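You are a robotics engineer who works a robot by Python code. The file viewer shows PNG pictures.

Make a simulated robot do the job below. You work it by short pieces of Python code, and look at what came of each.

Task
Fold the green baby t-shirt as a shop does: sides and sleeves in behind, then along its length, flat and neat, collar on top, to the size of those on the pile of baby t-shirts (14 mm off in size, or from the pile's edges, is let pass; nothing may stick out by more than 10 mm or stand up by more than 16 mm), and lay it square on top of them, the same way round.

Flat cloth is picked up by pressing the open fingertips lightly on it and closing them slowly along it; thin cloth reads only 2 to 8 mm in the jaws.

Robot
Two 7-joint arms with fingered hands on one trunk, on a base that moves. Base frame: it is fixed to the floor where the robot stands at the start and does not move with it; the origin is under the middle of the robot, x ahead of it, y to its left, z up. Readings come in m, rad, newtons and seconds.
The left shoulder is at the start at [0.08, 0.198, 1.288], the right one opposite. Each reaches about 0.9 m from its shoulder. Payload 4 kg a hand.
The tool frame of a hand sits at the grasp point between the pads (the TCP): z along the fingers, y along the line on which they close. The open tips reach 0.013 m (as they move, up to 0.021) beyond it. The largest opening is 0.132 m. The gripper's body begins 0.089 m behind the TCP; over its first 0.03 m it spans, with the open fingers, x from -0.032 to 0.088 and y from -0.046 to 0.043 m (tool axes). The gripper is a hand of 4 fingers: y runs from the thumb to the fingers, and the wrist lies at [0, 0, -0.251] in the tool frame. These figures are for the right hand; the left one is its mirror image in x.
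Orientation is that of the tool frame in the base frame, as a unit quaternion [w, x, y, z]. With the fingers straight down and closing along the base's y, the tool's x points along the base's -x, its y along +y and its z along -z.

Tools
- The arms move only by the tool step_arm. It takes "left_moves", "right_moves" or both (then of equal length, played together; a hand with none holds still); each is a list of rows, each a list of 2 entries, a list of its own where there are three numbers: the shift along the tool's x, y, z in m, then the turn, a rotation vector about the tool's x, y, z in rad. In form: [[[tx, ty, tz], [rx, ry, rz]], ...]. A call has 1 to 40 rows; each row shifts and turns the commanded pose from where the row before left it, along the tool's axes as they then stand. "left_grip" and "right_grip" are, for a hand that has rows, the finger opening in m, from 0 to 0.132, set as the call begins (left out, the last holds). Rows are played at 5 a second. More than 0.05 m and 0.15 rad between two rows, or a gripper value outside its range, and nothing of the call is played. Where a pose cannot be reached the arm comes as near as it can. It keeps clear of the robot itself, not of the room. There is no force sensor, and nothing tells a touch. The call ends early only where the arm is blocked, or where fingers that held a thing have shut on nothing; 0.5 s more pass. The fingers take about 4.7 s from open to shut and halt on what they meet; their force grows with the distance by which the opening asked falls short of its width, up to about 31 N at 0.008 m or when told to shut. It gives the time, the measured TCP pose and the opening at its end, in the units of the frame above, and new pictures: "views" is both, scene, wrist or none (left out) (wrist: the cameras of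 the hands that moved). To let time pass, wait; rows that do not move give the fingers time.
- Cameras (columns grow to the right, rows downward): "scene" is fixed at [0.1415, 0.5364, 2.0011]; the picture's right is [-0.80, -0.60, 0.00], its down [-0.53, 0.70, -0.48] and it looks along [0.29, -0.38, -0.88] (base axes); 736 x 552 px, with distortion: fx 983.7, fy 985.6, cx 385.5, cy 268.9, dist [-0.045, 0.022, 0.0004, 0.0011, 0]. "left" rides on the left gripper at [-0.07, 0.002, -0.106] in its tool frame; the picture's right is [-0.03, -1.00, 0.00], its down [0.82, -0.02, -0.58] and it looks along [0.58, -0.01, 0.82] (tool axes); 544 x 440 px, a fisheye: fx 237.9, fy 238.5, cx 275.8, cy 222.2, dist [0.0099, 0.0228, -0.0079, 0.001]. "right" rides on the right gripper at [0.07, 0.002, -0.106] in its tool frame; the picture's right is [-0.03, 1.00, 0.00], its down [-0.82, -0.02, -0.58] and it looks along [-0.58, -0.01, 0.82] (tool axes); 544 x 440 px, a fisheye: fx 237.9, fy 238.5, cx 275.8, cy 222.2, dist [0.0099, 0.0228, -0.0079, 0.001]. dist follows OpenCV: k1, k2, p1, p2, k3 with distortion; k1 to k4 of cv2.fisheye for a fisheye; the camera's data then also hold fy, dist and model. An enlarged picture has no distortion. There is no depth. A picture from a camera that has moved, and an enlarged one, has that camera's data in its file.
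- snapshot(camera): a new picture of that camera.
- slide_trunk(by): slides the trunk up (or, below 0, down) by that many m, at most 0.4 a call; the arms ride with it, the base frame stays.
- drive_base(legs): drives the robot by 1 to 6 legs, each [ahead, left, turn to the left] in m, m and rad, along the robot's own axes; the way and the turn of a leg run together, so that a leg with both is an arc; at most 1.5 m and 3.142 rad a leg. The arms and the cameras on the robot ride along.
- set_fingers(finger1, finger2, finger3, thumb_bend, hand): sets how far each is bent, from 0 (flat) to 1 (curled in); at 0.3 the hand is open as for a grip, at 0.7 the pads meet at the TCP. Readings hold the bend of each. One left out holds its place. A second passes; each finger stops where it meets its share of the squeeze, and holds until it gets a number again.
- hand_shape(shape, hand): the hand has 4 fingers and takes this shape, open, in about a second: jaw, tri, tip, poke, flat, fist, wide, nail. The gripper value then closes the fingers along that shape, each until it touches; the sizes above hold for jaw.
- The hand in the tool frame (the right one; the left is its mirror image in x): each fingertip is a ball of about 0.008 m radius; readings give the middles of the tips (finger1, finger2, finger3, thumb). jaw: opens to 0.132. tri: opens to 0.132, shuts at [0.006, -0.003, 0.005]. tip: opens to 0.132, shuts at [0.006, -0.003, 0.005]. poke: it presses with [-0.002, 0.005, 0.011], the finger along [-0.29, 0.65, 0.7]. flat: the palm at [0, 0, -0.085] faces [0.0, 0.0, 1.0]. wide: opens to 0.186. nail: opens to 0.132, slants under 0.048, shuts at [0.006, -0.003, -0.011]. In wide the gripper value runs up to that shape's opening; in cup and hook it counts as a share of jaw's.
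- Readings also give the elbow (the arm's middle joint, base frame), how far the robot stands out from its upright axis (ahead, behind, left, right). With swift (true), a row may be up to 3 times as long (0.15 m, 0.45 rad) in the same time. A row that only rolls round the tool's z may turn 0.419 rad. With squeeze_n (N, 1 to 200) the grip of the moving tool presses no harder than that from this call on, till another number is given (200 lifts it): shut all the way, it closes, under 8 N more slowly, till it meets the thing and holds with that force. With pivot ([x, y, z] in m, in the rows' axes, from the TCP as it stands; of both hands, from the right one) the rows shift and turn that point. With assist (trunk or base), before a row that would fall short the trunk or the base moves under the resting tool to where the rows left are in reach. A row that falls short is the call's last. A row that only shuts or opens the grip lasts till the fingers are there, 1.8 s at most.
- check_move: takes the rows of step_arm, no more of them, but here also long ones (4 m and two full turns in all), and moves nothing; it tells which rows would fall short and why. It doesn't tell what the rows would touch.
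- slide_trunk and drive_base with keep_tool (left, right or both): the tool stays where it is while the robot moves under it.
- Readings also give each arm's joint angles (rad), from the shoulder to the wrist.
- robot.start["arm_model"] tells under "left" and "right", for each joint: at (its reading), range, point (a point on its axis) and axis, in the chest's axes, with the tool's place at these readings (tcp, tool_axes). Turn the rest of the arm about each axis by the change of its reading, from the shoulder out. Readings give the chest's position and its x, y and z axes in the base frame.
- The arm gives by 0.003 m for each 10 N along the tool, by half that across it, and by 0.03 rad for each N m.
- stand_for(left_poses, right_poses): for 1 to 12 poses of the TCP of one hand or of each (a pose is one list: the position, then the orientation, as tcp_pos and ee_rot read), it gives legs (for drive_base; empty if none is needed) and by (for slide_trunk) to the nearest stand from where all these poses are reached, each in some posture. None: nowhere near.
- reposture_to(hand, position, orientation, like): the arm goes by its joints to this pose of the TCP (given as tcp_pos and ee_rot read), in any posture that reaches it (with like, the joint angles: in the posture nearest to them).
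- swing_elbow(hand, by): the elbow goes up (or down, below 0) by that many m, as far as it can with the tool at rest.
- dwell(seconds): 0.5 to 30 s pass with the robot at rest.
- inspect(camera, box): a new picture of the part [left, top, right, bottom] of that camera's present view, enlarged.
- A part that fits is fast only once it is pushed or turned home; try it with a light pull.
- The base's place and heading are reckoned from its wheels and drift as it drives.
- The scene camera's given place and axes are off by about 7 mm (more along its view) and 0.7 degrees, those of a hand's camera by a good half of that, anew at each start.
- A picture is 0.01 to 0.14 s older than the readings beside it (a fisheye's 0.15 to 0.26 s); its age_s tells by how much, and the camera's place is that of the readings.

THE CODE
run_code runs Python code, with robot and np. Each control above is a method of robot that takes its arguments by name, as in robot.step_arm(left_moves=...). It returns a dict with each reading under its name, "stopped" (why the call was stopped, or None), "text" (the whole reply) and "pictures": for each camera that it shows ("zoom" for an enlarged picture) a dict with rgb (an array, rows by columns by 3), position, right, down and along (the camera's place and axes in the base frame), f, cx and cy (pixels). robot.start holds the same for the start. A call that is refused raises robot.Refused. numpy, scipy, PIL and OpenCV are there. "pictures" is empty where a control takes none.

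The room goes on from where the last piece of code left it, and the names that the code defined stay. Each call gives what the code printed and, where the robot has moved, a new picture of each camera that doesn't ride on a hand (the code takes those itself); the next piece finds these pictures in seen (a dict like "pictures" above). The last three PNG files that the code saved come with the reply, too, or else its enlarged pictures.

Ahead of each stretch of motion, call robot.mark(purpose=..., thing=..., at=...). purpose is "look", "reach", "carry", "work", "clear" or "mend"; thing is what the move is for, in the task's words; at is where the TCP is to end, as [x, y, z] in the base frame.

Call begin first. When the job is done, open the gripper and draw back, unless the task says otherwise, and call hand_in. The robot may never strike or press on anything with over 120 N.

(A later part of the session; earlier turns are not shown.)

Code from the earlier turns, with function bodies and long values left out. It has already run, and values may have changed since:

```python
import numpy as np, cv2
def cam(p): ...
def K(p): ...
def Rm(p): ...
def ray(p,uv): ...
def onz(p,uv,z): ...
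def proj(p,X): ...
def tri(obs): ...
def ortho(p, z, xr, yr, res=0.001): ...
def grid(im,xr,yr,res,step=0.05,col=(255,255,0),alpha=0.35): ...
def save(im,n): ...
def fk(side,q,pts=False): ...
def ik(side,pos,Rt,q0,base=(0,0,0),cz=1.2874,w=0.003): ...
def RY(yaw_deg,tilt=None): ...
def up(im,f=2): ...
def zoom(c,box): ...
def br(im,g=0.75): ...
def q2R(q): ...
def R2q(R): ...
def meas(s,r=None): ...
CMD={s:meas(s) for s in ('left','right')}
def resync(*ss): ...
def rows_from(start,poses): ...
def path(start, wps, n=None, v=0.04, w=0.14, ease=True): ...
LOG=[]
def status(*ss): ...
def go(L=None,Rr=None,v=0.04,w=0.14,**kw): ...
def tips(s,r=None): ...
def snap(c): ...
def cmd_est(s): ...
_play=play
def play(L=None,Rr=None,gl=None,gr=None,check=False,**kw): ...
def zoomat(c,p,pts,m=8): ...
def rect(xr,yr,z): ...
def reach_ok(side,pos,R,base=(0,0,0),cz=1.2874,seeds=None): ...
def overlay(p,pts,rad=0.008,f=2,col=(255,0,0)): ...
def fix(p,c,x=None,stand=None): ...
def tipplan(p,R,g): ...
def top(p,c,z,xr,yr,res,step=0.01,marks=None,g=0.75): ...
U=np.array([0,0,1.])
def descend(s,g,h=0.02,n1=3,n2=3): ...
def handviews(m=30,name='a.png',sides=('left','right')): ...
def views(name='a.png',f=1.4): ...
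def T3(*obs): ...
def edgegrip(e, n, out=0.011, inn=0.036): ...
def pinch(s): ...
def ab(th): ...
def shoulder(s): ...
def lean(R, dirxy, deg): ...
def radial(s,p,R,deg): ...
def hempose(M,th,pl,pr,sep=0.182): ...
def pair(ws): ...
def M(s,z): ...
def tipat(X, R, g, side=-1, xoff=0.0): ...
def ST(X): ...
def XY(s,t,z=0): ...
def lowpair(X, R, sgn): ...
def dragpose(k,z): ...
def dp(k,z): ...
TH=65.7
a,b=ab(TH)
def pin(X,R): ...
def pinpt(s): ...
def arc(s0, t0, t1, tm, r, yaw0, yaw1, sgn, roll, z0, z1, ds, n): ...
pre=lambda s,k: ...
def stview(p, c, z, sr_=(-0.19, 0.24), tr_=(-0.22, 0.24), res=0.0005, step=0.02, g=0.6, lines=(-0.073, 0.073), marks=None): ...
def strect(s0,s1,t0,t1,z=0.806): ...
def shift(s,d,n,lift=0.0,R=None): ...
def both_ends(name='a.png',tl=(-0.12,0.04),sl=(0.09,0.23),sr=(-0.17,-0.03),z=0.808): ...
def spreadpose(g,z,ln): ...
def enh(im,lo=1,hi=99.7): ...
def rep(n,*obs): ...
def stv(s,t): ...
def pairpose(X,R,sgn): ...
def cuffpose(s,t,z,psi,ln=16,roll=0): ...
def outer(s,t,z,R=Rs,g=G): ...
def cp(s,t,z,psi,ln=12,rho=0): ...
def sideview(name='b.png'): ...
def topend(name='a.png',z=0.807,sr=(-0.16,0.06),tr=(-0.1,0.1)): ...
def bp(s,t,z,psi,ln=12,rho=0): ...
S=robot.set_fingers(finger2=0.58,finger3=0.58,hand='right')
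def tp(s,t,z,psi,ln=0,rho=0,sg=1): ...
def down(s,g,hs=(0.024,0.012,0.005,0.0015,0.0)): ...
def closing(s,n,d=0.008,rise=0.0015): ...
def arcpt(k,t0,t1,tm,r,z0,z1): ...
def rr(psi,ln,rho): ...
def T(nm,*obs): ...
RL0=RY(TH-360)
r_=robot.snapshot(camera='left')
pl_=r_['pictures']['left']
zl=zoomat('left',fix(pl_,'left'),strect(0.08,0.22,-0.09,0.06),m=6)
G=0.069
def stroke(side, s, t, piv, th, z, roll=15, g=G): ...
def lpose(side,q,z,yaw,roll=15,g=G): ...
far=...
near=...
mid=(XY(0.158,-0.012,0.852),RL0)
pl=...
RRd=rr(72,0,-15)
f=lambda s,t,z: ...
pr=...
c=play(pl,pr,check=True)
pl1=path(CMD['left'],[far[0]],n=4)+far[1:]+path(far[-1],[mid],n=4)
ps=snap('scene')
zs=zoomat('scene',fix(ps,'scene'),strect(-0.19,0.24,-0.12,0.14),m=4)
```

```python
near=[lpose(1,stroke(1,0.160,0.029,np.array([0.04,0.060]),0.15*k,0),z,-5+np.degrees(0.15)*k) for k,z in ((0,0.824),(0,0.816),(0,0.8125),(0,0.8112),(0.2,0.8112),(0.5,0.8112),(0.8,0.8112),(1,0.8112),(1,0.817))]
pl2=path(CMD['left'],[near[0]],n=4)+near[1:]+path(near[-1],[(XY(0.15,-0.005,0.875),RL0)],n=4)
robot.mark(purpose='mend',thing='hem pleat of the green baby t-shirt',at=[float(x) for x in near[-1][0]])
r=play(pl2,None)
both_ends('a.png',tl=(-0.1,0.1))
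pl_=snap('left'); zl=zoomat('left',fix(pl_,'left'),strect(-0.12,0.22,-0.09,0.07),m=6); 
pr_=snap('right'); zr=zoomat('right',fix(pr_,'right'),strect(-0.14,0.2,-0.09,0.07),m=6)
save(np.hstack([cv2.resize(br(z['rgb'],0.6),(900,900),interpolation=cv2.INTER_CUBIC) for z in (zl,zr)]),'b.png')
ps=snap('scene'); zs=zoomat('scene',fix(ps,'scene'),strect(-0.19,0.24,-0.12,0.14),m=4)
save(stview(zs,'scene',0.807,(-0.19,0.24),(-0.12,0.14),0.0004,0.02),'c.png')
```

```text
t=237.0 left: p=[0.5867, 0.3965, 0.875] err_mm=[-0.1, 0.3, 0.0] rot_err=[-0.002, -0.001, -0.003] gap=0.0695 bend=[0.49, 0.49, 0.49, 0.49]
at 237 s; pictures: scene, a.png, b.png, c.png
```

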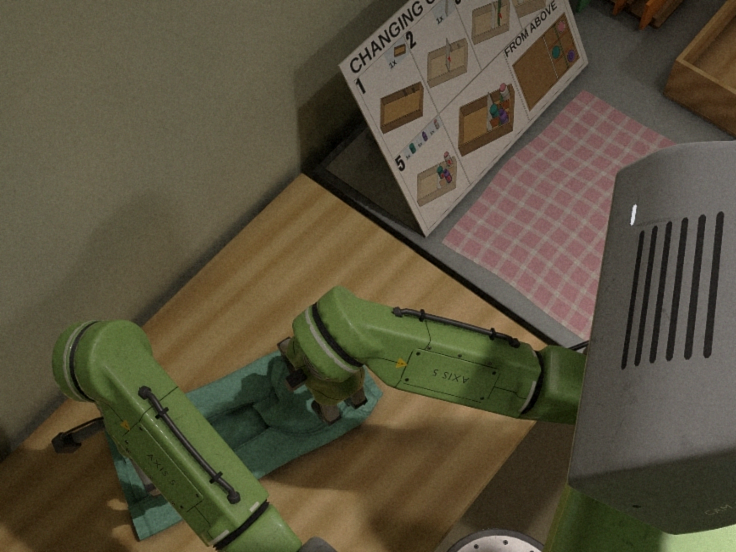

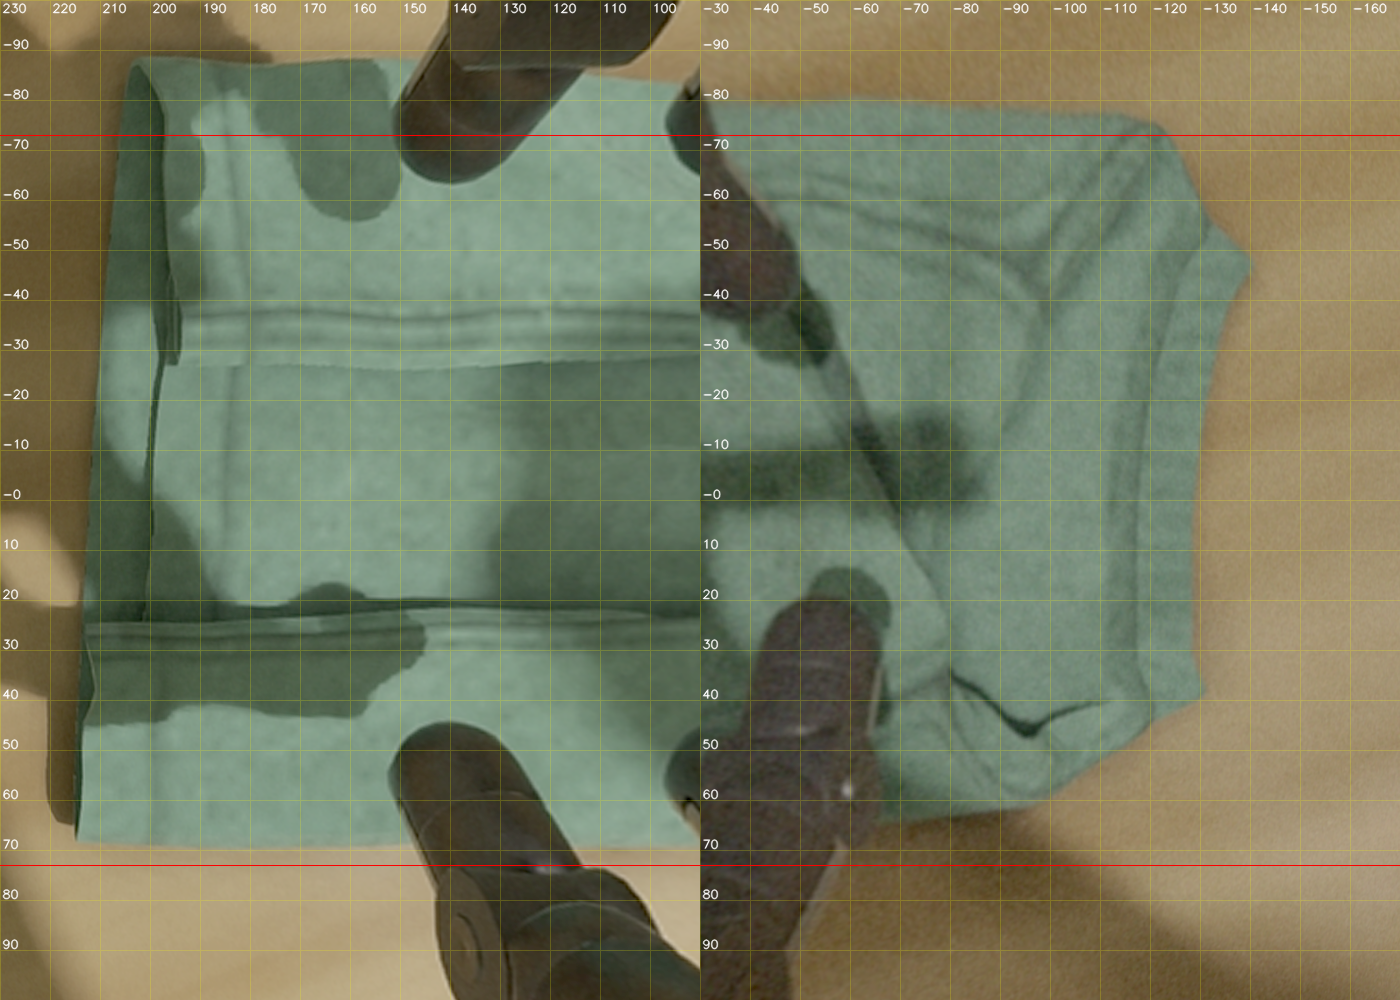

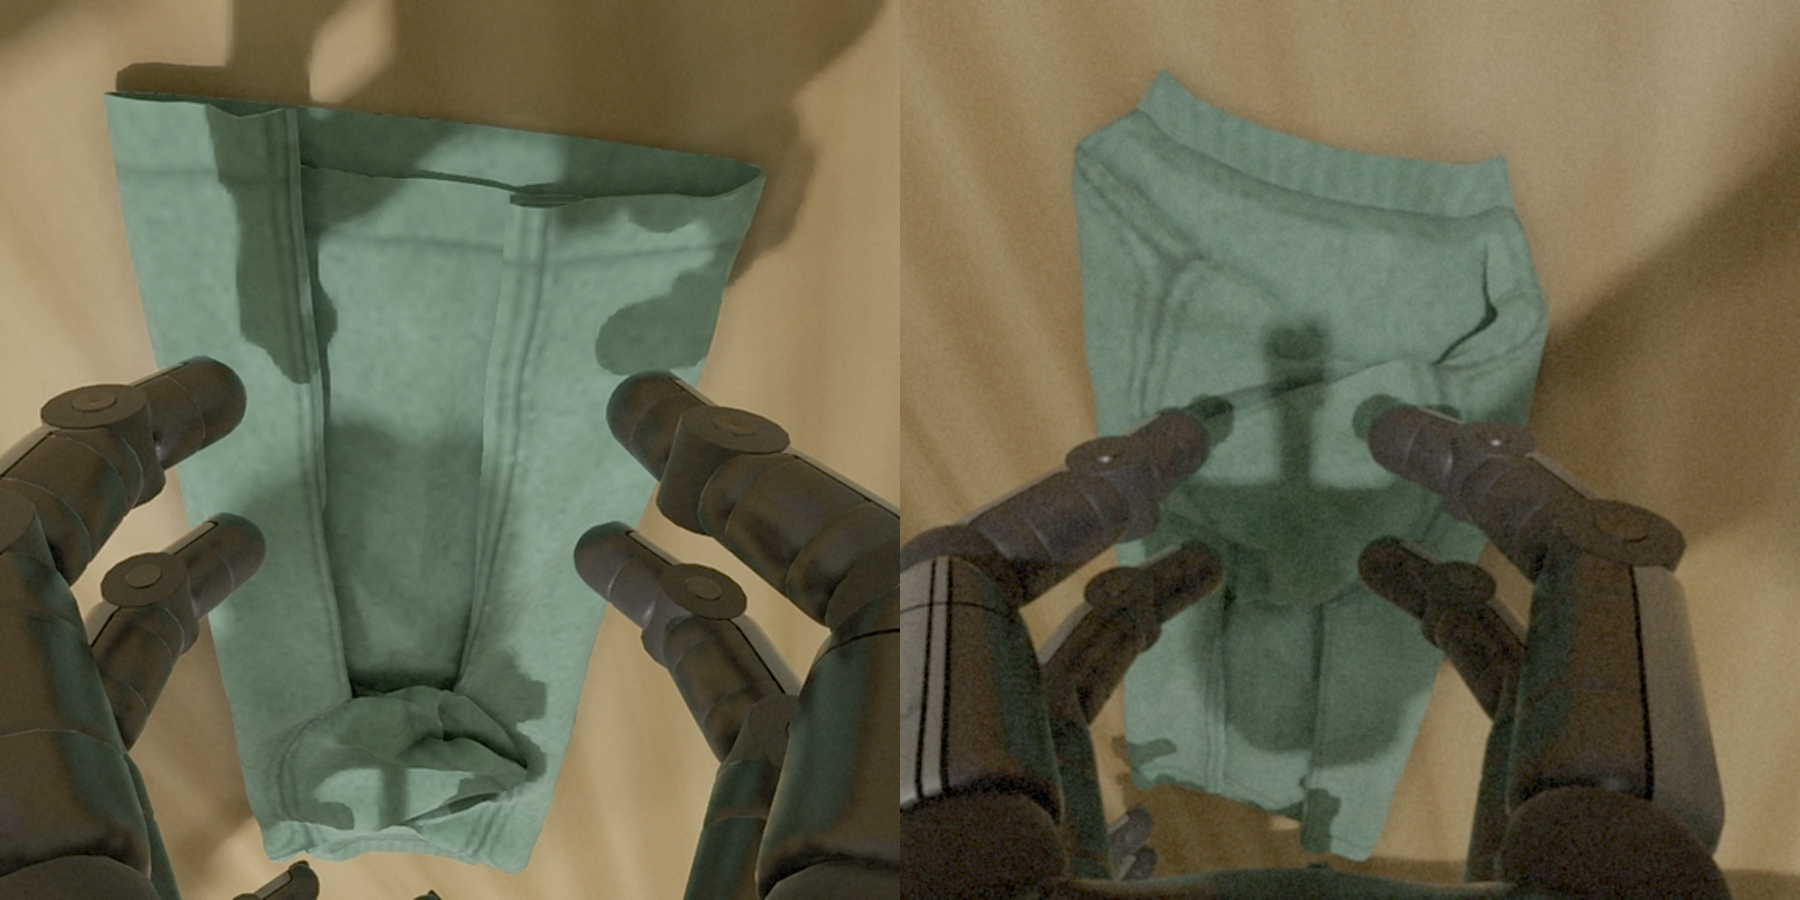

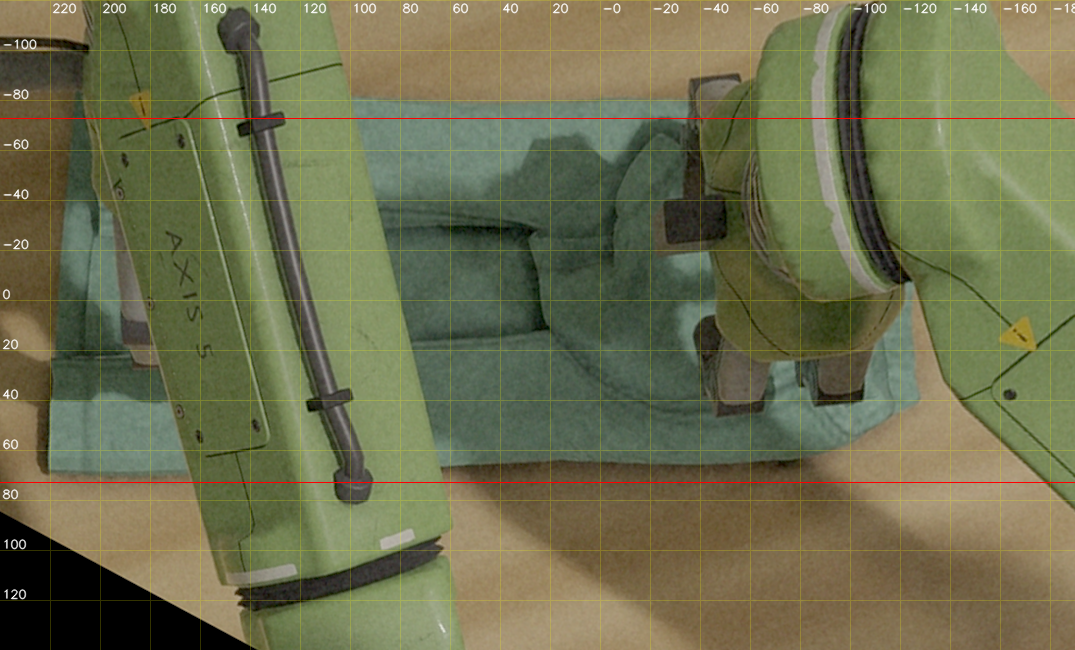

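```python
A3=np.r_[a[:2],0]; B3=np.r_[b[:2],0]
def cpose(side,X,hd,lam,rho=0.0):
    # outer finger pair of this hand at X; hd = heading of the packet's length; fingers lean inward by lam, and toward +length by rho
    h=np.array([np.cos(np.radians(hd)),np.sin(np.radians(hd)),0]); l=np.array([-h[1],h[0],0])
    R=RY(hd+90); R=lean(R,-l if side=='left' else l,lam); R=lean(R,h,rho)
    return (np.array(X,float)-R@np.array([-0.018 if side=='left' else 0.018,0,0.005]),R)
def chk(L,Rr):
    c=_play(L,Rr,check=True); t=c['text']; return t.split('\n')[0] if 'every row' in t else t[:700]
def hemfold(lamL,lamR,n=16):
    pl=[];pr=[]
    for k in np.linspace(0,1,n+1):
        ph=np.pi*k
        pl.append(cpose('left',XY(0.052+0.147*np.cos(ph),0.050-0.003*k,0.81+0.012*k+0.11*np.sin(ph)),TH,lamL))
        pr.append(cpose('right',XY(0.047+0.143*np.cos(ph),-0.067+0.003*k,0.81+0.012*k+0.11*np.sin(ph)),TH,lamR))
    return pl,pr
for lamL,lamR in ((15,12),(25,8),(22,10)):
    pl,pr=hemfold(lamL,lamR)
    aL=path(CMD['left'],[(pl[0][0]+0.04*U+0.03*B3,pl[0][1])],n=12); aR=path(CMD['right'],[cpose('right',XY(0.0,-0.09,0.88),TH,lamR),(pr[0][0]+0.04*U,pr[0][1])],n=12)
    print(lamL,lamR,chk(aL+pl,aR+pr))
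print(S['text'][-520:])
```

```text
15 12 right hand would fall short: row 12, 13, 14 (row 12: the arm is stretched; short by 0.016 m and 0.0 rad; another posture of the arm reaches the last pose; with assist the robot looks for a place from which the rows are in reach)
left fingertips at the last pose, as now bent (base frame): [[0.42, 0.157, 0.822], [0.452, 0.142, 0.831], [0.487, 0.22, 0.831], [0.456, 0.234, 0.822]]
right fingertips at the last pose, as now bent (base frame): [[0.528, 0.125, 0.821], [0.496, 0.14, 0.829], [0.517, 0.186, 0.83], [0.549, 0.171, 0.822]]
25 8 right hand would fall short: row 13, 14 (row 13: the arm is stretched; short by 0.041 m and 0.0 rad; another posture of the arm reaches the last pose; with assist the robot looks for a place from which the rows are in reach)
left fingertips at the last pose, as now bent (base frame): [[0.42, 0.157, 0.822], [0.451, 0.143, 0.837], [0.485, 0.221, 0.837], [0.456, 0.234, 0.822]]
right fingertips at the last pose, as now bent (base frame): [[0.528, 0.125, 0.821], [0.496, 0.14, 0.826], [0.517, 0.186, 0.827], [0.549, 0.171, 0.822]]
22 10 right hand would fall short: row 12, 13, 14 (row 12: the arm is stretched; short by 0.009 m and 0.0 rad; another posture of the arm reaches the last pose; with assist the robot looks for a place from which the rows are in reach)
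left fingertips at the last pose, as now bent (base frame): [[0.42, 0.157, 0.822], [0.451, 0.143, 0.835], [0.486, 0.22, 0.836], [0.455, 0.234, 0.822]]
right fingertips at the last pose, as now bent (base frame): [[0.528, 0.125, 0.821], [0.496, 0.14, 0.827], [0.517, 0.186, 0.828], [0.549, 0.171, 0.822]]
[0.0176, 0.0264, 0.0064], [-0.0178, 0.0249, 0.0059], [-0.0178, -0.0242, 0.0044], [0.0189, -0.0247, 0.0047]]
right_joint angles: [-0.532, -0.668, 1.267, 1.326, 2.185, 2.171, 0.04]
right_elbow: [0.167, 0.079, 1.043]
left joints allow a turn about the tool's z of: [0.873, -5.76]
trunk travel left (down, up): [-0.703, 0.137]
robot x, y, heading: [0.0695, 0.262, 0.006]
stands out: [0.6, 0.28, 0.28, 0.33]
chest position: [0.0706, 0.266, 1.2935]
chest axes: [[1.0, 0.0049, -0.0018], [-0.0049, 1.0, 0.0], [0.0018, 0.0, 1.0]]
at 237 s; pictures: scene
```

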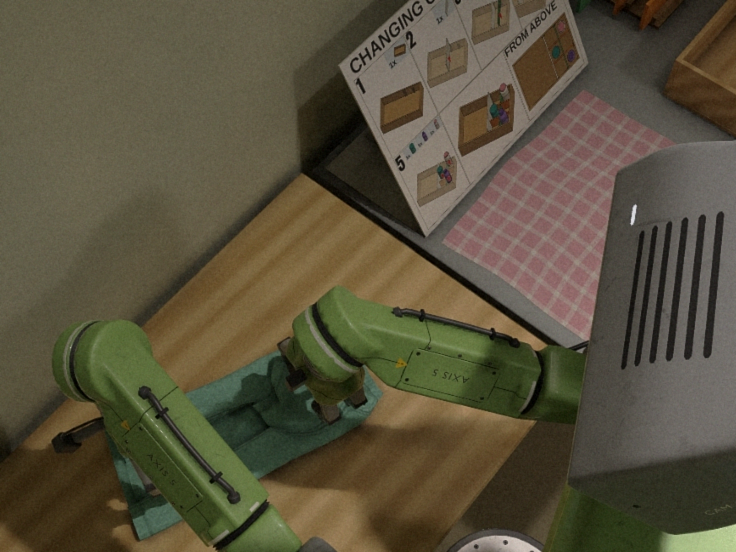

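```python
RRe=rr(88,-16,-15); f=lambda s,t,z: tipat(XY(s,t,z),RRe,0.035,+1,0.018)
pr=path(CMD['right'],[f(-0.088,0.044,0.836)],n=4)+[f(-0.089,0.045,0.827),f(-0.092,0.048,0.821),f(-0.096,0.053,0.8175),f(-0.100,0.058,0.8155),f(-0.102,0.060,0.8145),f(-0.102,0.060,0.8118),f(-0.102,0.060,0.818),f(-0.098,0.055,0.84),f(-0.085,0.035,0.865),f(-0.075,0.02,0.872)]
print(chk(None,pr))
robot.mark(purpose='work',thing='near shoulder fold of the green baby t-shirt',at=[float(x) for x in pr[9][0]])
r=play(None,pr)
topend('a.png',z=0.806,sr=(-0.16,0.0),tr=(-0.1,0.09))
ps=snap('scene'); zs=zoomat('scene',fix(ps,'scene'),strect(-0.19,0.24,-0.12,0.14),m=4)
save(stview(zs,'scene',0.807,(-0.19,0.24),(-0.12,0.14),0.0004,0.02),'c.png')
```

```text
every row is in reach
Traceback (most recent call last):
  File "code100", line 5, in <module>
    r=play(None,pr)
  File "code12", line 12, in play
    return _play(L,Rr,gl,gr,**kw)
  File "code10", line 47, in play
    r=robot.step_arm(**a,**kw); S=r; LOG.append(r['text'])
Refused: row 2 steps farther than a row can; nothing moved
at 237 s; pictures: scene
```

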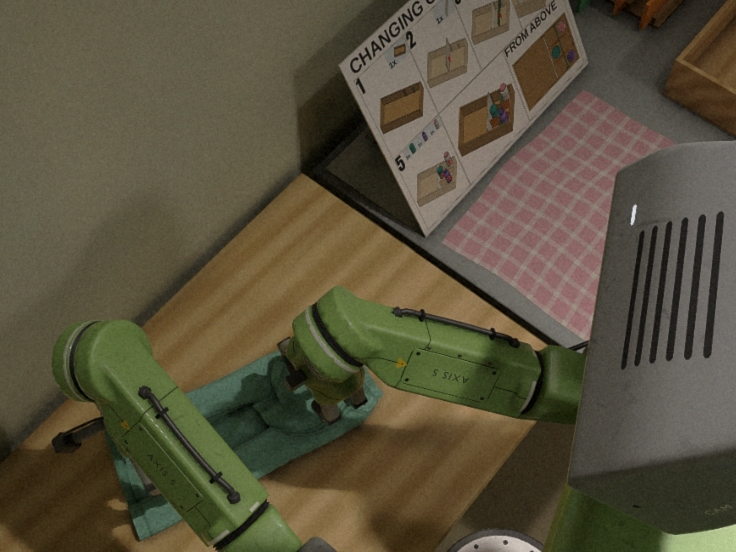

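```python
pr=path(CMD['right'],[f(-0.088,0.044,0.836)],n=5)+pr[4:]
r=play(None,pr)
topend('a.png',z=0.806,sr=(-0.16,0.0),tr=(-0.1,0.09))
ps=snap('scene'); zs=zoomat('scene',fix(ps,'scene'),strect(-0.19,0.24,-0.12,0.14),m=4)
save(stview(zs,'scene',0.807,(-0.19,0.24),(-0.12,0.14),0.0004,0.02),'c.png')
```

```text
t=240.6 right: p=[0.4929, 0.2168, 0.8886] err_mm=[-1.2, 0.3, 0.6] rot_err=[0.002, 0.005, 0.0] gap=0.0347 bend=[0.59, 0.59, 0.59, 0.59]
at 241 s; pictures: scene, a.png, c.png
```

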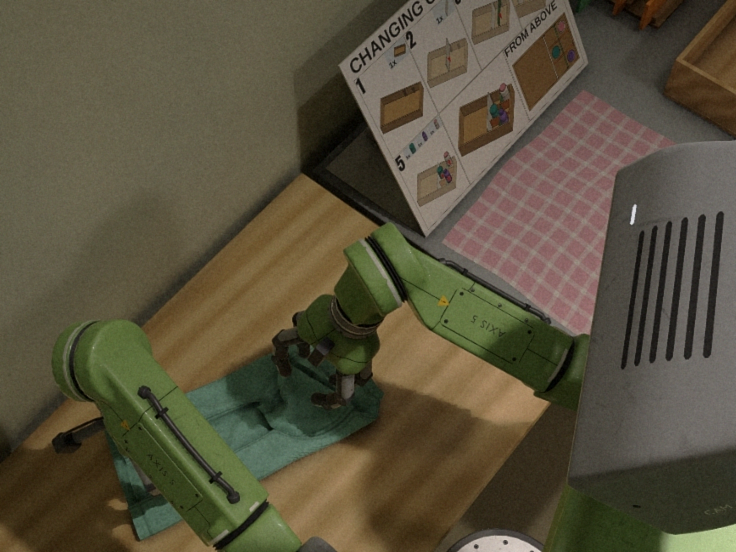

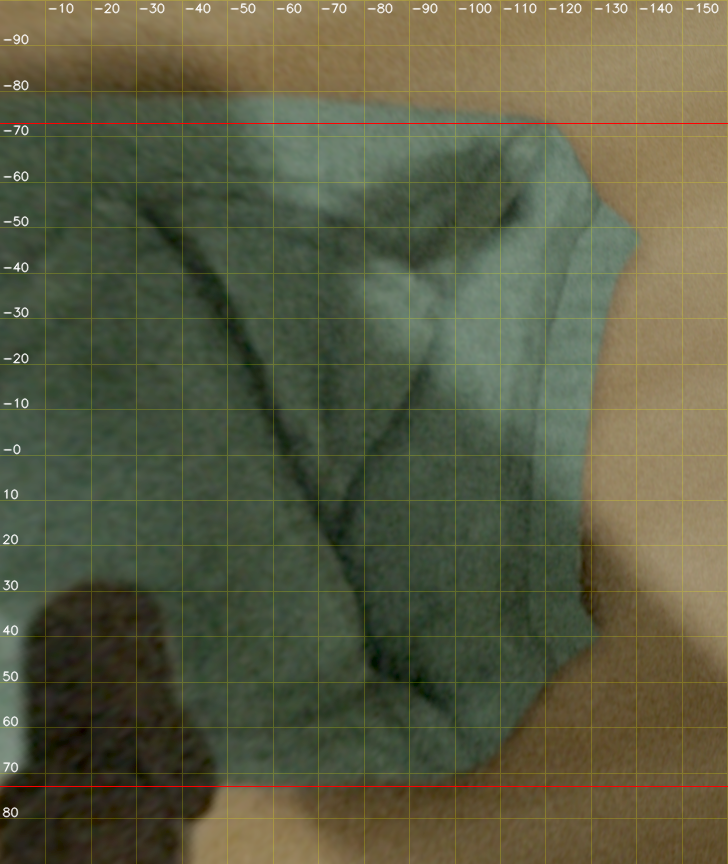

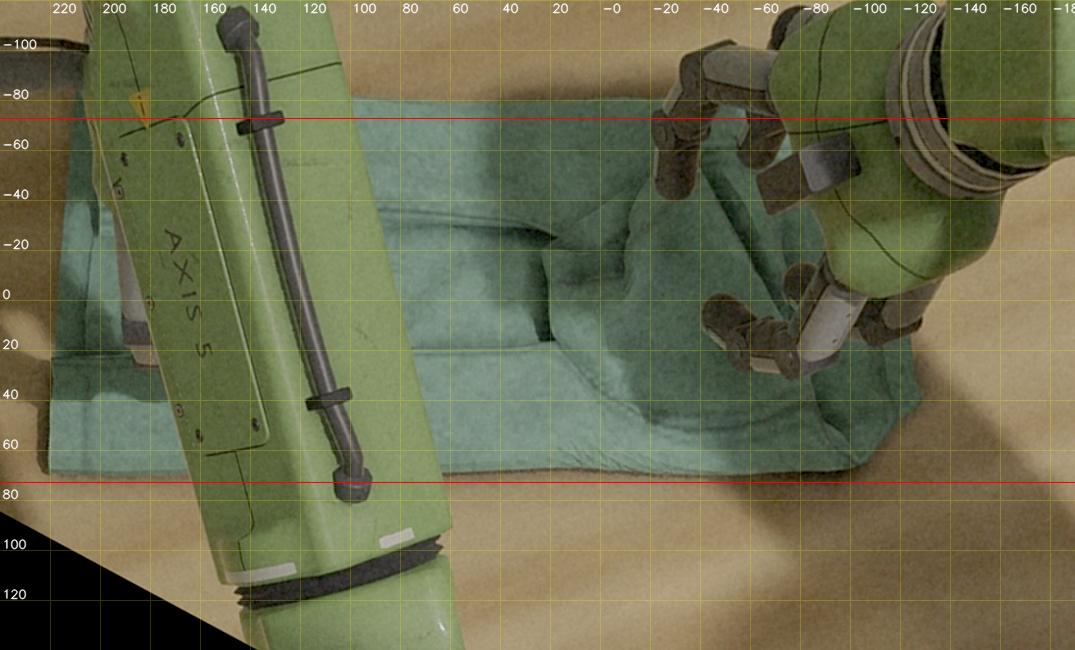

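```python
robot.mark(purpose='reach',thing='hem of the green baby t-shirt',at=[float(x) for x in XY(0.197,-0.05,0.85)])
S=robot.drive_base(legs=[[0.0,0.0,0.35]]); print(S['stopped']); resync(); status(); print(S['text'][-330:])
lamL,lamR=16,12
hL=cpose('left',XY(0.205,0.050,0.845),TH,lamL); hR=cpose('right',XY(0.194,-0.067,0.845),TH,lamR)
aL=path(CMD['left'],[hL],v=0.035); aR=path(CMD['right'],[cpose('right',XY(0.13,-0.07,0.875),TH-15,lamR*0.6),hR],v=0.035); n=max(len(aL),len(aR))
aL=path(CMD['left'],[hL],n=n); aR=path(CMD['right'],[cpose('right',XY(0.13,-0.07,0.875),TH-15,lamR*0.6),hR],n=n)
pl,pr=hemfold(lamL,lamR); print(n,chk(aL,aR)); print(chk(aL+pl,aR+pr))
```

```text
None
t=242.0 left: p=[0.5103, 0.5671, 0.8745] err_mm=[0.0, 0.0, 0.0] rot_err=[0.0, 0.0, 0.0] gap=0.0695 bend=[0.49, 0.49, 0.49, 0.49]
t=242.0 right: p=[0.484, 0.366, 0.8884] err_mm=[0.0, 0.0, 0.0] rot_err=[0.0, 0.0, 0.0] gap=0.0347 bend=[0.59, 0.59, 0.59, 0.59]
, 1.199, 1.511, 2.656, 2.018, -0.344]
right_elbow: [0.208, 0.106, 1.035]
trunk travel left (down, up): [-0.703, 0.137]
robot x, y, heading: [0.0693, 0.2659, 0.352]
stands out: [0.6, 0.28, 0.28, 0.3]
chest position: [0.0699, 0.2675, 1.2935]
chest axes: [[0.9379, 0.3468, -0.0016], [-0.3468, 0.9379, -0.0007], [0.0012, 0.0012, 1.0]]
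10 every row is in reach
every row is in reach
at 242 s; pictures: scene
```

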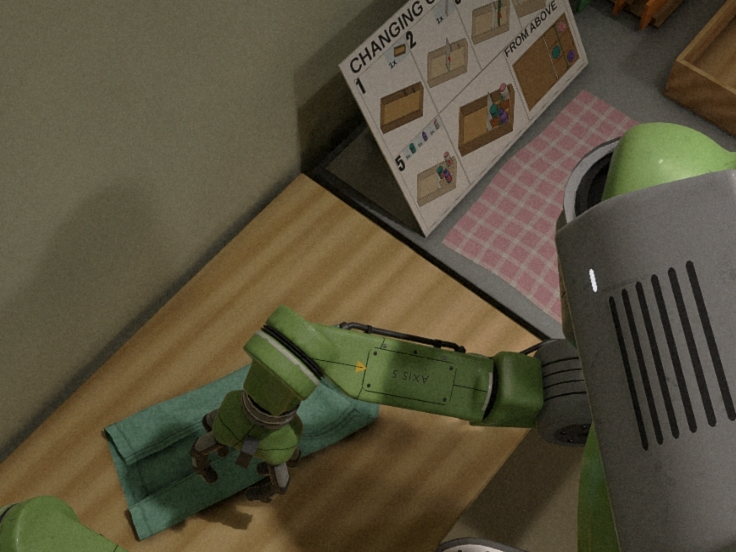

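```python
for lam in (12,8,5):
    p,R=cpose('right',XY(0.194,-0.067,0.81),TH,lam)
    pts=np.array([[0.092,y,z] for y in (-0.02,0.02) for z in (-0.125,-0.09)]+[[0.035,y,z] for y in (-0.06,0.06) for z in (-0.06,-0.12)])
    print(lam,np.round((p+pts@R.T)[:,0].max(),3),'wrist',np.round(p+R@np.array([0,0,-0.251]),3))
views('a.png')
ps=snap('scene'); zs=zoomat('scene',fix(ps,'scene'),strect(0.05,0.24,-0.11,0.1),m=4)
save(stview(zs,'scene',0.806,(0.05,0.24),(-0.11,0.1),0.00025,0.01),'b.png')
pl_=snap('left'); PILE0=pl_
save(top(pl_,'left',0.857,(0.48,0.76),(0.58,0.86),0.0003,0.01),'c.png')
```

```text
12 0.76 wrist [0.694 0.396 1.064]
8 0.753 wrist [0.678 0.403 1.066]
5 0.747 wrist [0.665 0.409 1.067]
at 242 s; pictures: a.png, b.png, c.png
```

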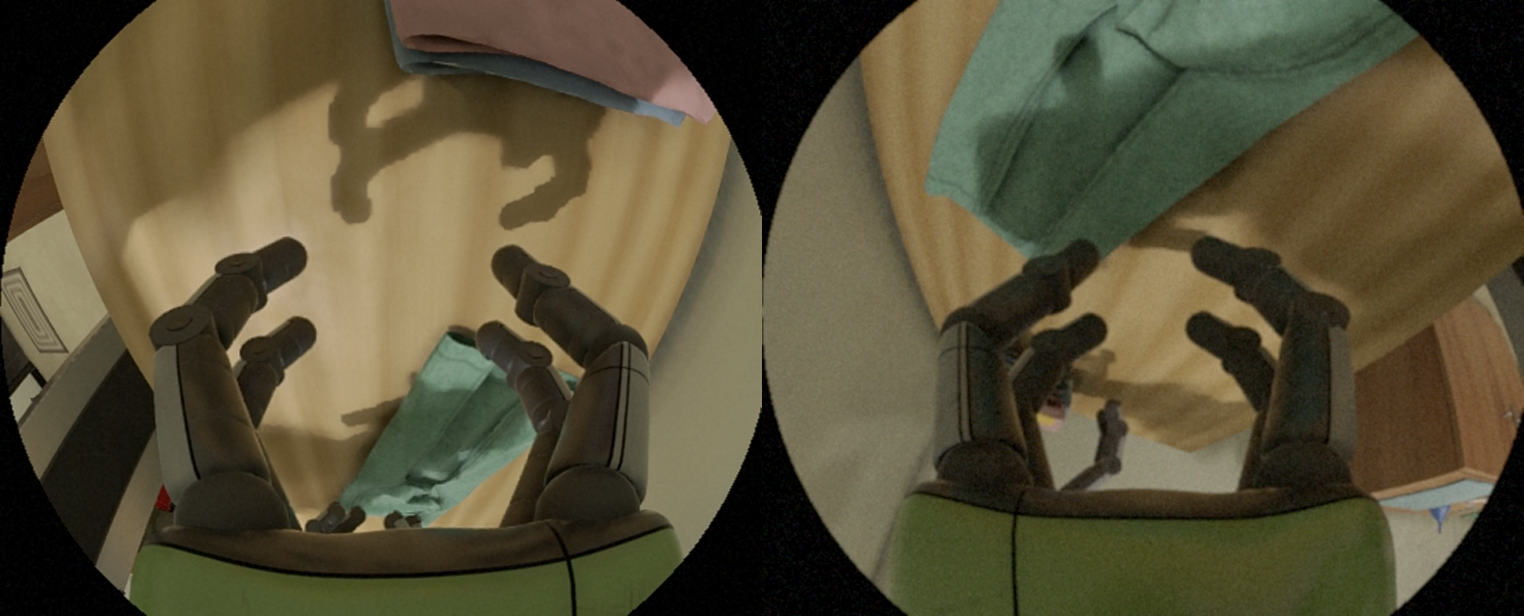

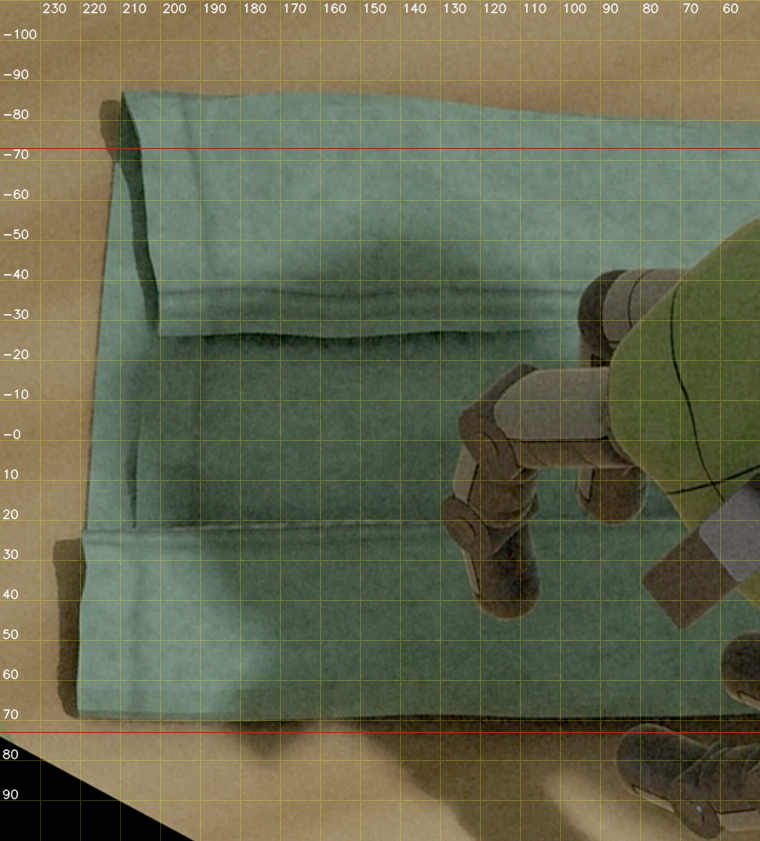

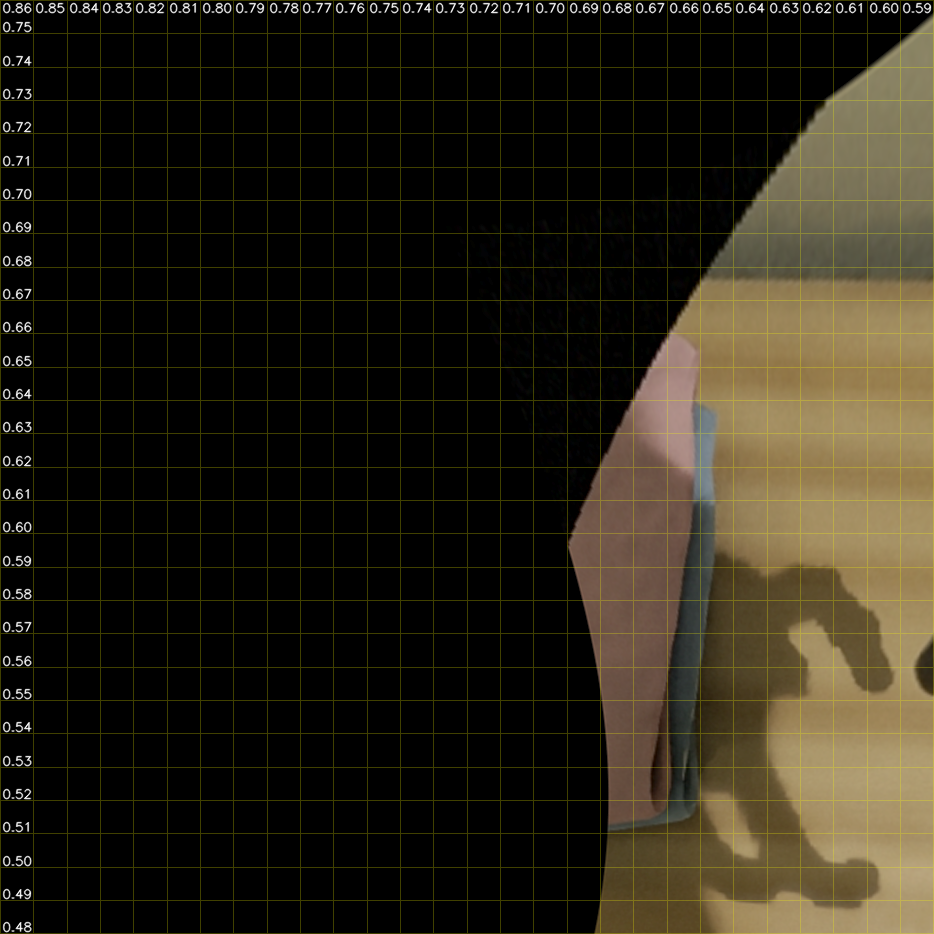

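```python
lamL,lamR=22,4
def hemfold2(sL,tL,sR,tR,eL,eR,n=20,H=0.105):
    wt=np.ones(n); wt[0]=0.4; wt[1]=0.75; wt[-1]=0.4; wt[-2]=0.7; ks=np.cumsum(wt)/wt.sum(); pl=[];pr=[]
    for k in ks:
        ph=np.pi*k; u=(1-np.cos(ph))/2; z=0.8115+0.013*k+H*np.sin(ph); hd=TH-5+6*u
        pl.append(cpose('left',XY(sL+(eL[0]-sL)*u,tL+(eL[1]-tL)*u,z),hd,lamL-5*u))
        pr.append(cpose('right',XY(sR+(eR[0]-sR)*u,tR+(eR[1]-tR)*u,z),hd,lamR+7*u))
    return pl,pr
hL=cpose('left',XY(0.207,0.049,0.845),TH-5,lamL); hR=cpose('right',XY(0.196,-0.066,0.845),TH-5,lamR)
wR=[cpose('right',XY(0.14,-0.05,0.875),TH-22,-3),hR]
n=max(len(path(CMD['left'],[hL],v=0.035)),len(path(CMD['right'],wR,v=0.035)))
aL=path(CMD['left'],[hL],n=n); aR=path(CMD['right'],wR,n=n)
pl,pr=hemfold2(0.2,0.049,0.19,-0.066,(-0.095,0.052),(-0.095,-0.059)); print(n,chk(aL+pl,aR+pr))
print(max((p+np.array([[0.092,y,z] for y in (-0.02,0.02) for z in (-0.125,-0.09)])@R.T)[:,0].max() for p,R in aR+pr))
if chk(aL+pl,aR+pr).startswith('every'):
    robot.mark(purpose='reach',thing='hem of the green baby t-shirt',at=[float(x) for x in hR[0]])
    r=play(aL,aR,gl=0.028,gr=0.030)
    ims=[]
    for s in ('left','right'):
        p_=snap(s); z_=zoomat(s,fix(p_,s),strect(0.14,0.24,-0.1,0.085),m=2)
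        ims.append(stview(z_,s,0.805,(0.13,0.24),(-0.1,0.085),0.0002,0.01,marks=np.vstack([tips('left'),tips('right')])))
    save(np.hstack(ims),'a.png'); views('b.png')
```

```text
10 every row is in reach
0.7433812283373035
t=244.4 left: p=[0.5743, 0.4623, 0.857] err_mm=[0.4, -0.8, 0.6] rot_err=[0.002, 0.001, 0.003] gap=0.0262 bend=[0.62, 0.62, 0.62, 0.62]
t=244.4 right: p=[0.6462, 0.4212, 0.851] err_mm=[0.2, -0.4, -0.2] rot_err=[-0.002, 0.005, -0.003] gap=0.0307 bend=[0.61, 0.61, 0.61, 0.6]
at 244 s; pictures: scene, a.png, b.png
```

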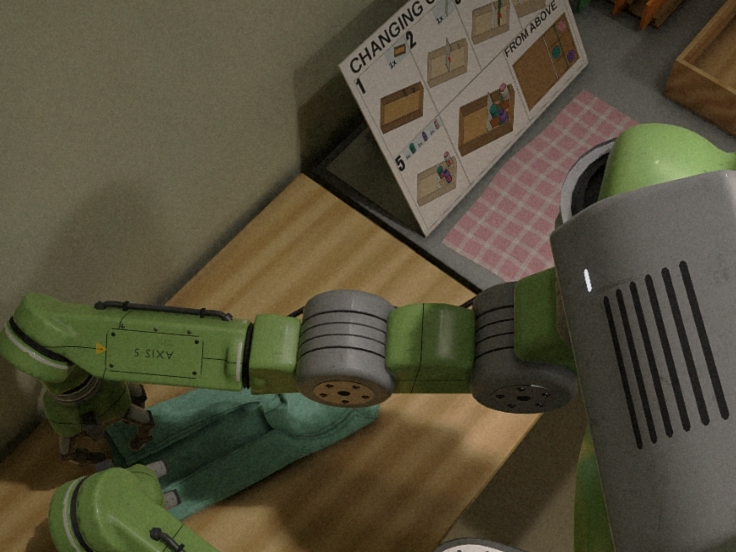

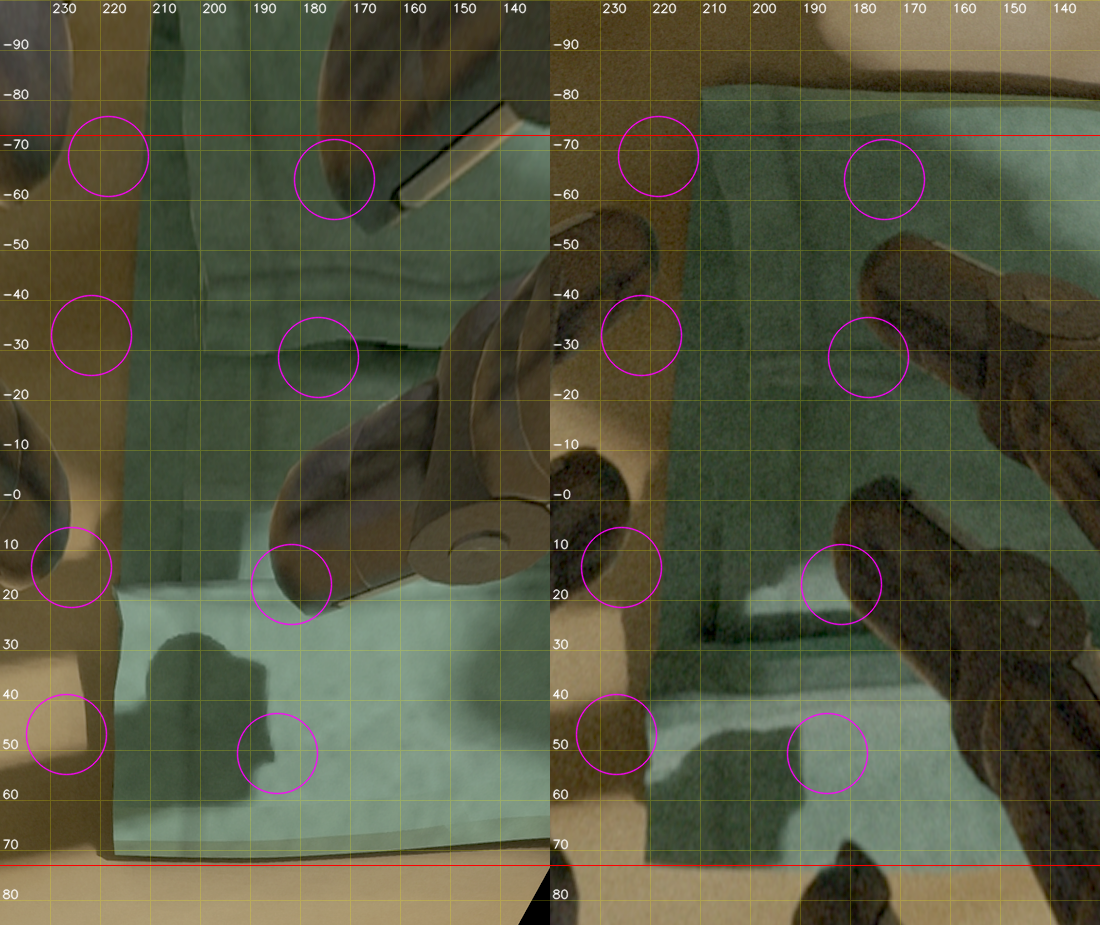

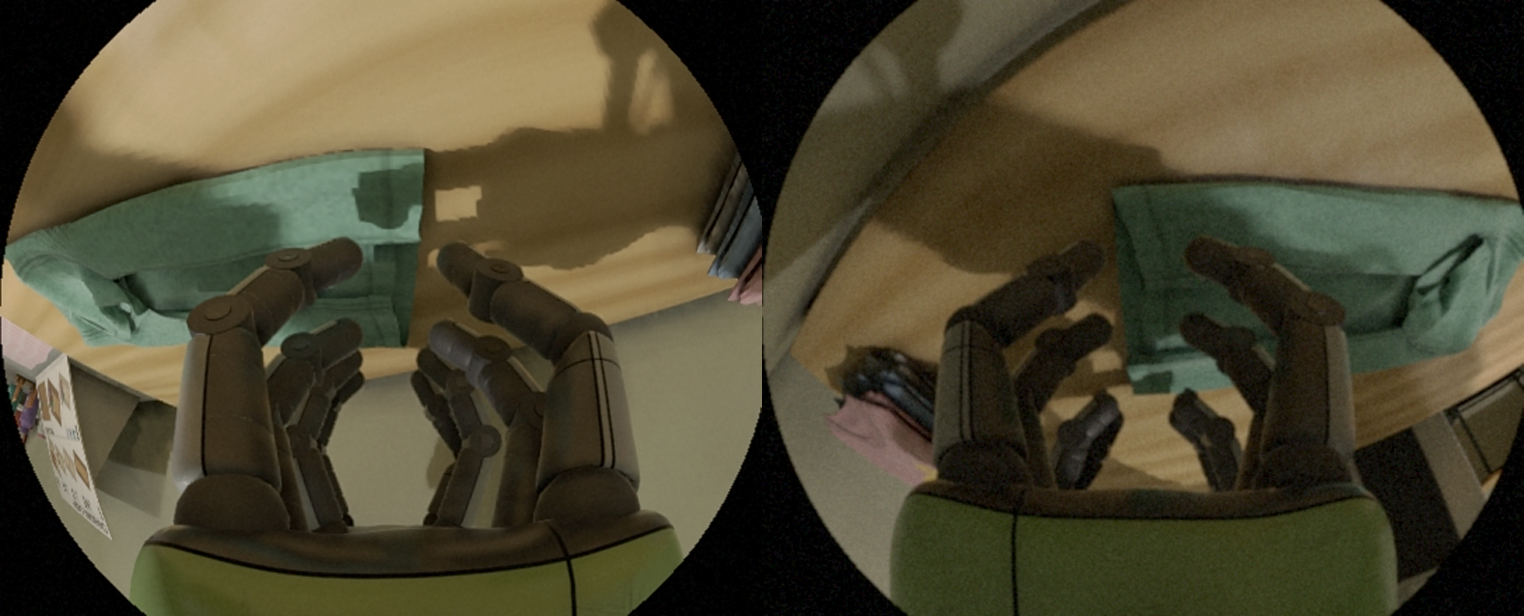

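```python
gL=cpose('left',XY(0.207,0.050,0.809),TH-5,lamL); gR=cpose('right',XY(0.1975,-0.066,0.809),TH-5,lamR)
robot.mark(purpose='reach',thing='hem of the green baby t-shirt',at=[float(x) for x in gR[0]])
r=play(down('left',gL),down('right',gR)); print(np.round(tips('left')[:,2],4),np.round(tips('right')[:,2],4))
hd_=np.radians(TH-5); nin_=-np.array([np.cos(hd_),np.sin(hd_),0])
def closing2(s,n,d,m=5,rise=0.002): p,R=CMD[s]; return [(p+n*d*k,R) for k in np.linspace(0,1,m+1)[1:]]+[(p+n*d+U*rise*u,R) for u in (0.4,1)]
r=play(closing2('left',nin_,0.011),closing2('right',nin_,0.012),gl=0.0,gr=0.0)
print(pinch('left'),pinch('right'))
handviews(m=60)
```

```text
t=245.9 left: p=[0.5734, 0.4623, 0.8231] err_mm=[0.4, -1.2, 2.7] rot_err=[-0.0, -0.001, 0.003] gap=0.0267 bend=[0.63, 0.62, 0.62, 0.62]
t=245.9 right: p=[0.6471, 0.4222, 0.8177] err_mm=[0.5, -0.8, 2.5] rot_err=[-0.004, -0.001, -0.002] gap=0.0311 bend=[0.61, 0.61, 0.61, 0.6]
[0.813 0.825 0.825 0.811] [0.811 0.814 0.814 0.812]
t=247.8 left: p=[0.5689, 0.4536, 0.8242] err_mm=[1.2, -0.3, 1.8] rot_err=[0.002, -0.001, 0.003] gap=0.0 bend=[0.69, 0.71, 0.71, 0.7]
t=247.8 right: p=[0.6418, 0.4131, 0.82] err_mm=[1.1, 0.6, 2.8] rot_err=[-0.003, -0.003, -0.002] gap=0.0 bend=[0.68, 0.7, 0.69, 0.7]
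[0.015 0.01 ] [0.016 0.015]
at 249 s; pictures: scene, a.png
```

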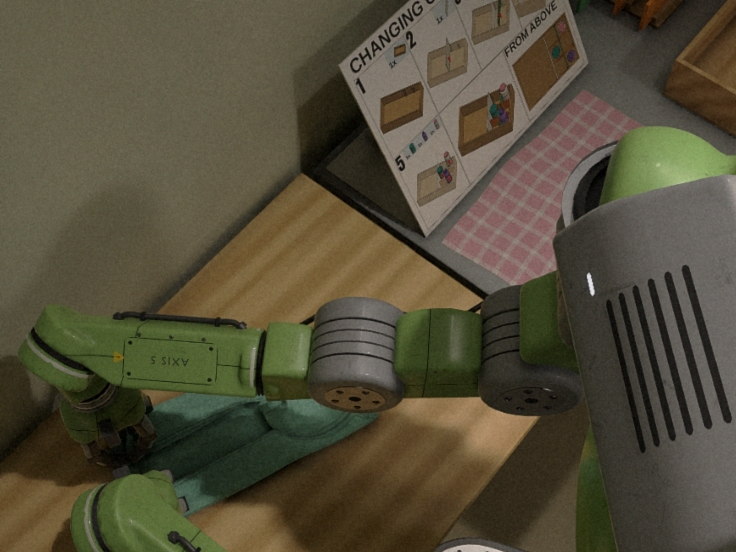

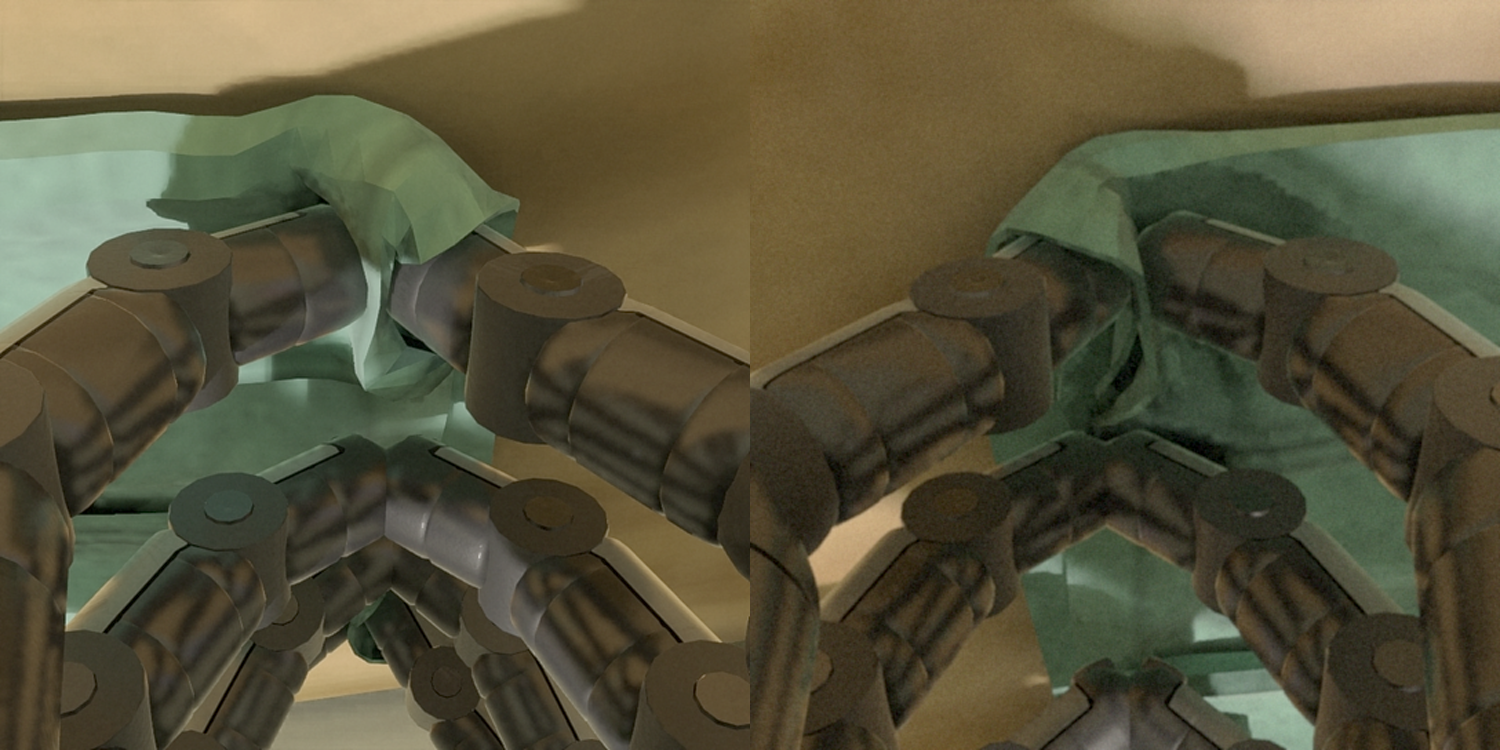

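```python
PL=tips('left')[[0,3]].mean(0); PR=tips('right')[[0,3]].mean(0); print(ST(PL),PL[2],ST(PR),PR[2])
pl,pr=hemfold2(*ST(PL),*ST(PR),(-0.090,0.053),(-0.090,-0.058),n=22)
print(chk(pl,pr))
robot.mark(purpose='work',thing='hem of the green baby t-shirt (length fold)',at=[float(x) for x in pr[-1][0]])
r=play(pl[:12],pr[:12]); print(pinch('left'),pinch('right'))
views('a.png')
ps=snap('scene'); zs=zoomat('scene',fix(ps,'scene'),strect(-0.15,0.2,-0.11,0.1),m=4); save(cv2.resize(br(zs['rgb'],0.55),None,fx=1.5,fy=1.5,interpolation=cv2.INTER_CUBIC),'b.png')
```

```text
[0.193 0.05 ] 0.8122001168066579 [ 0.185 -0.065] 0.8119866997670614
every row is in reach
t=257.0 left: p=[0.4993, 0.301, 0.9334] err_mm=[0.1, -1.4, 0.5] rot_err=[-0.002, -0.0, 0.002] gap=0.0 bend=[0.69, 0.71, 0.72, 0.7]
t=257.0 right: p=[0.5705, 0.2659, 0.9298] err_mm=[-0.8, -1.2, -0.0] rot_err=[-0.002, -0.001, -0.0] gap=0.0 bend=[0.69, 0.72, 0.71, 0.7]
[0.014 0.01 ] [0.013 0.007]
at 257 s; pictures: scene, a.png, b.png
```

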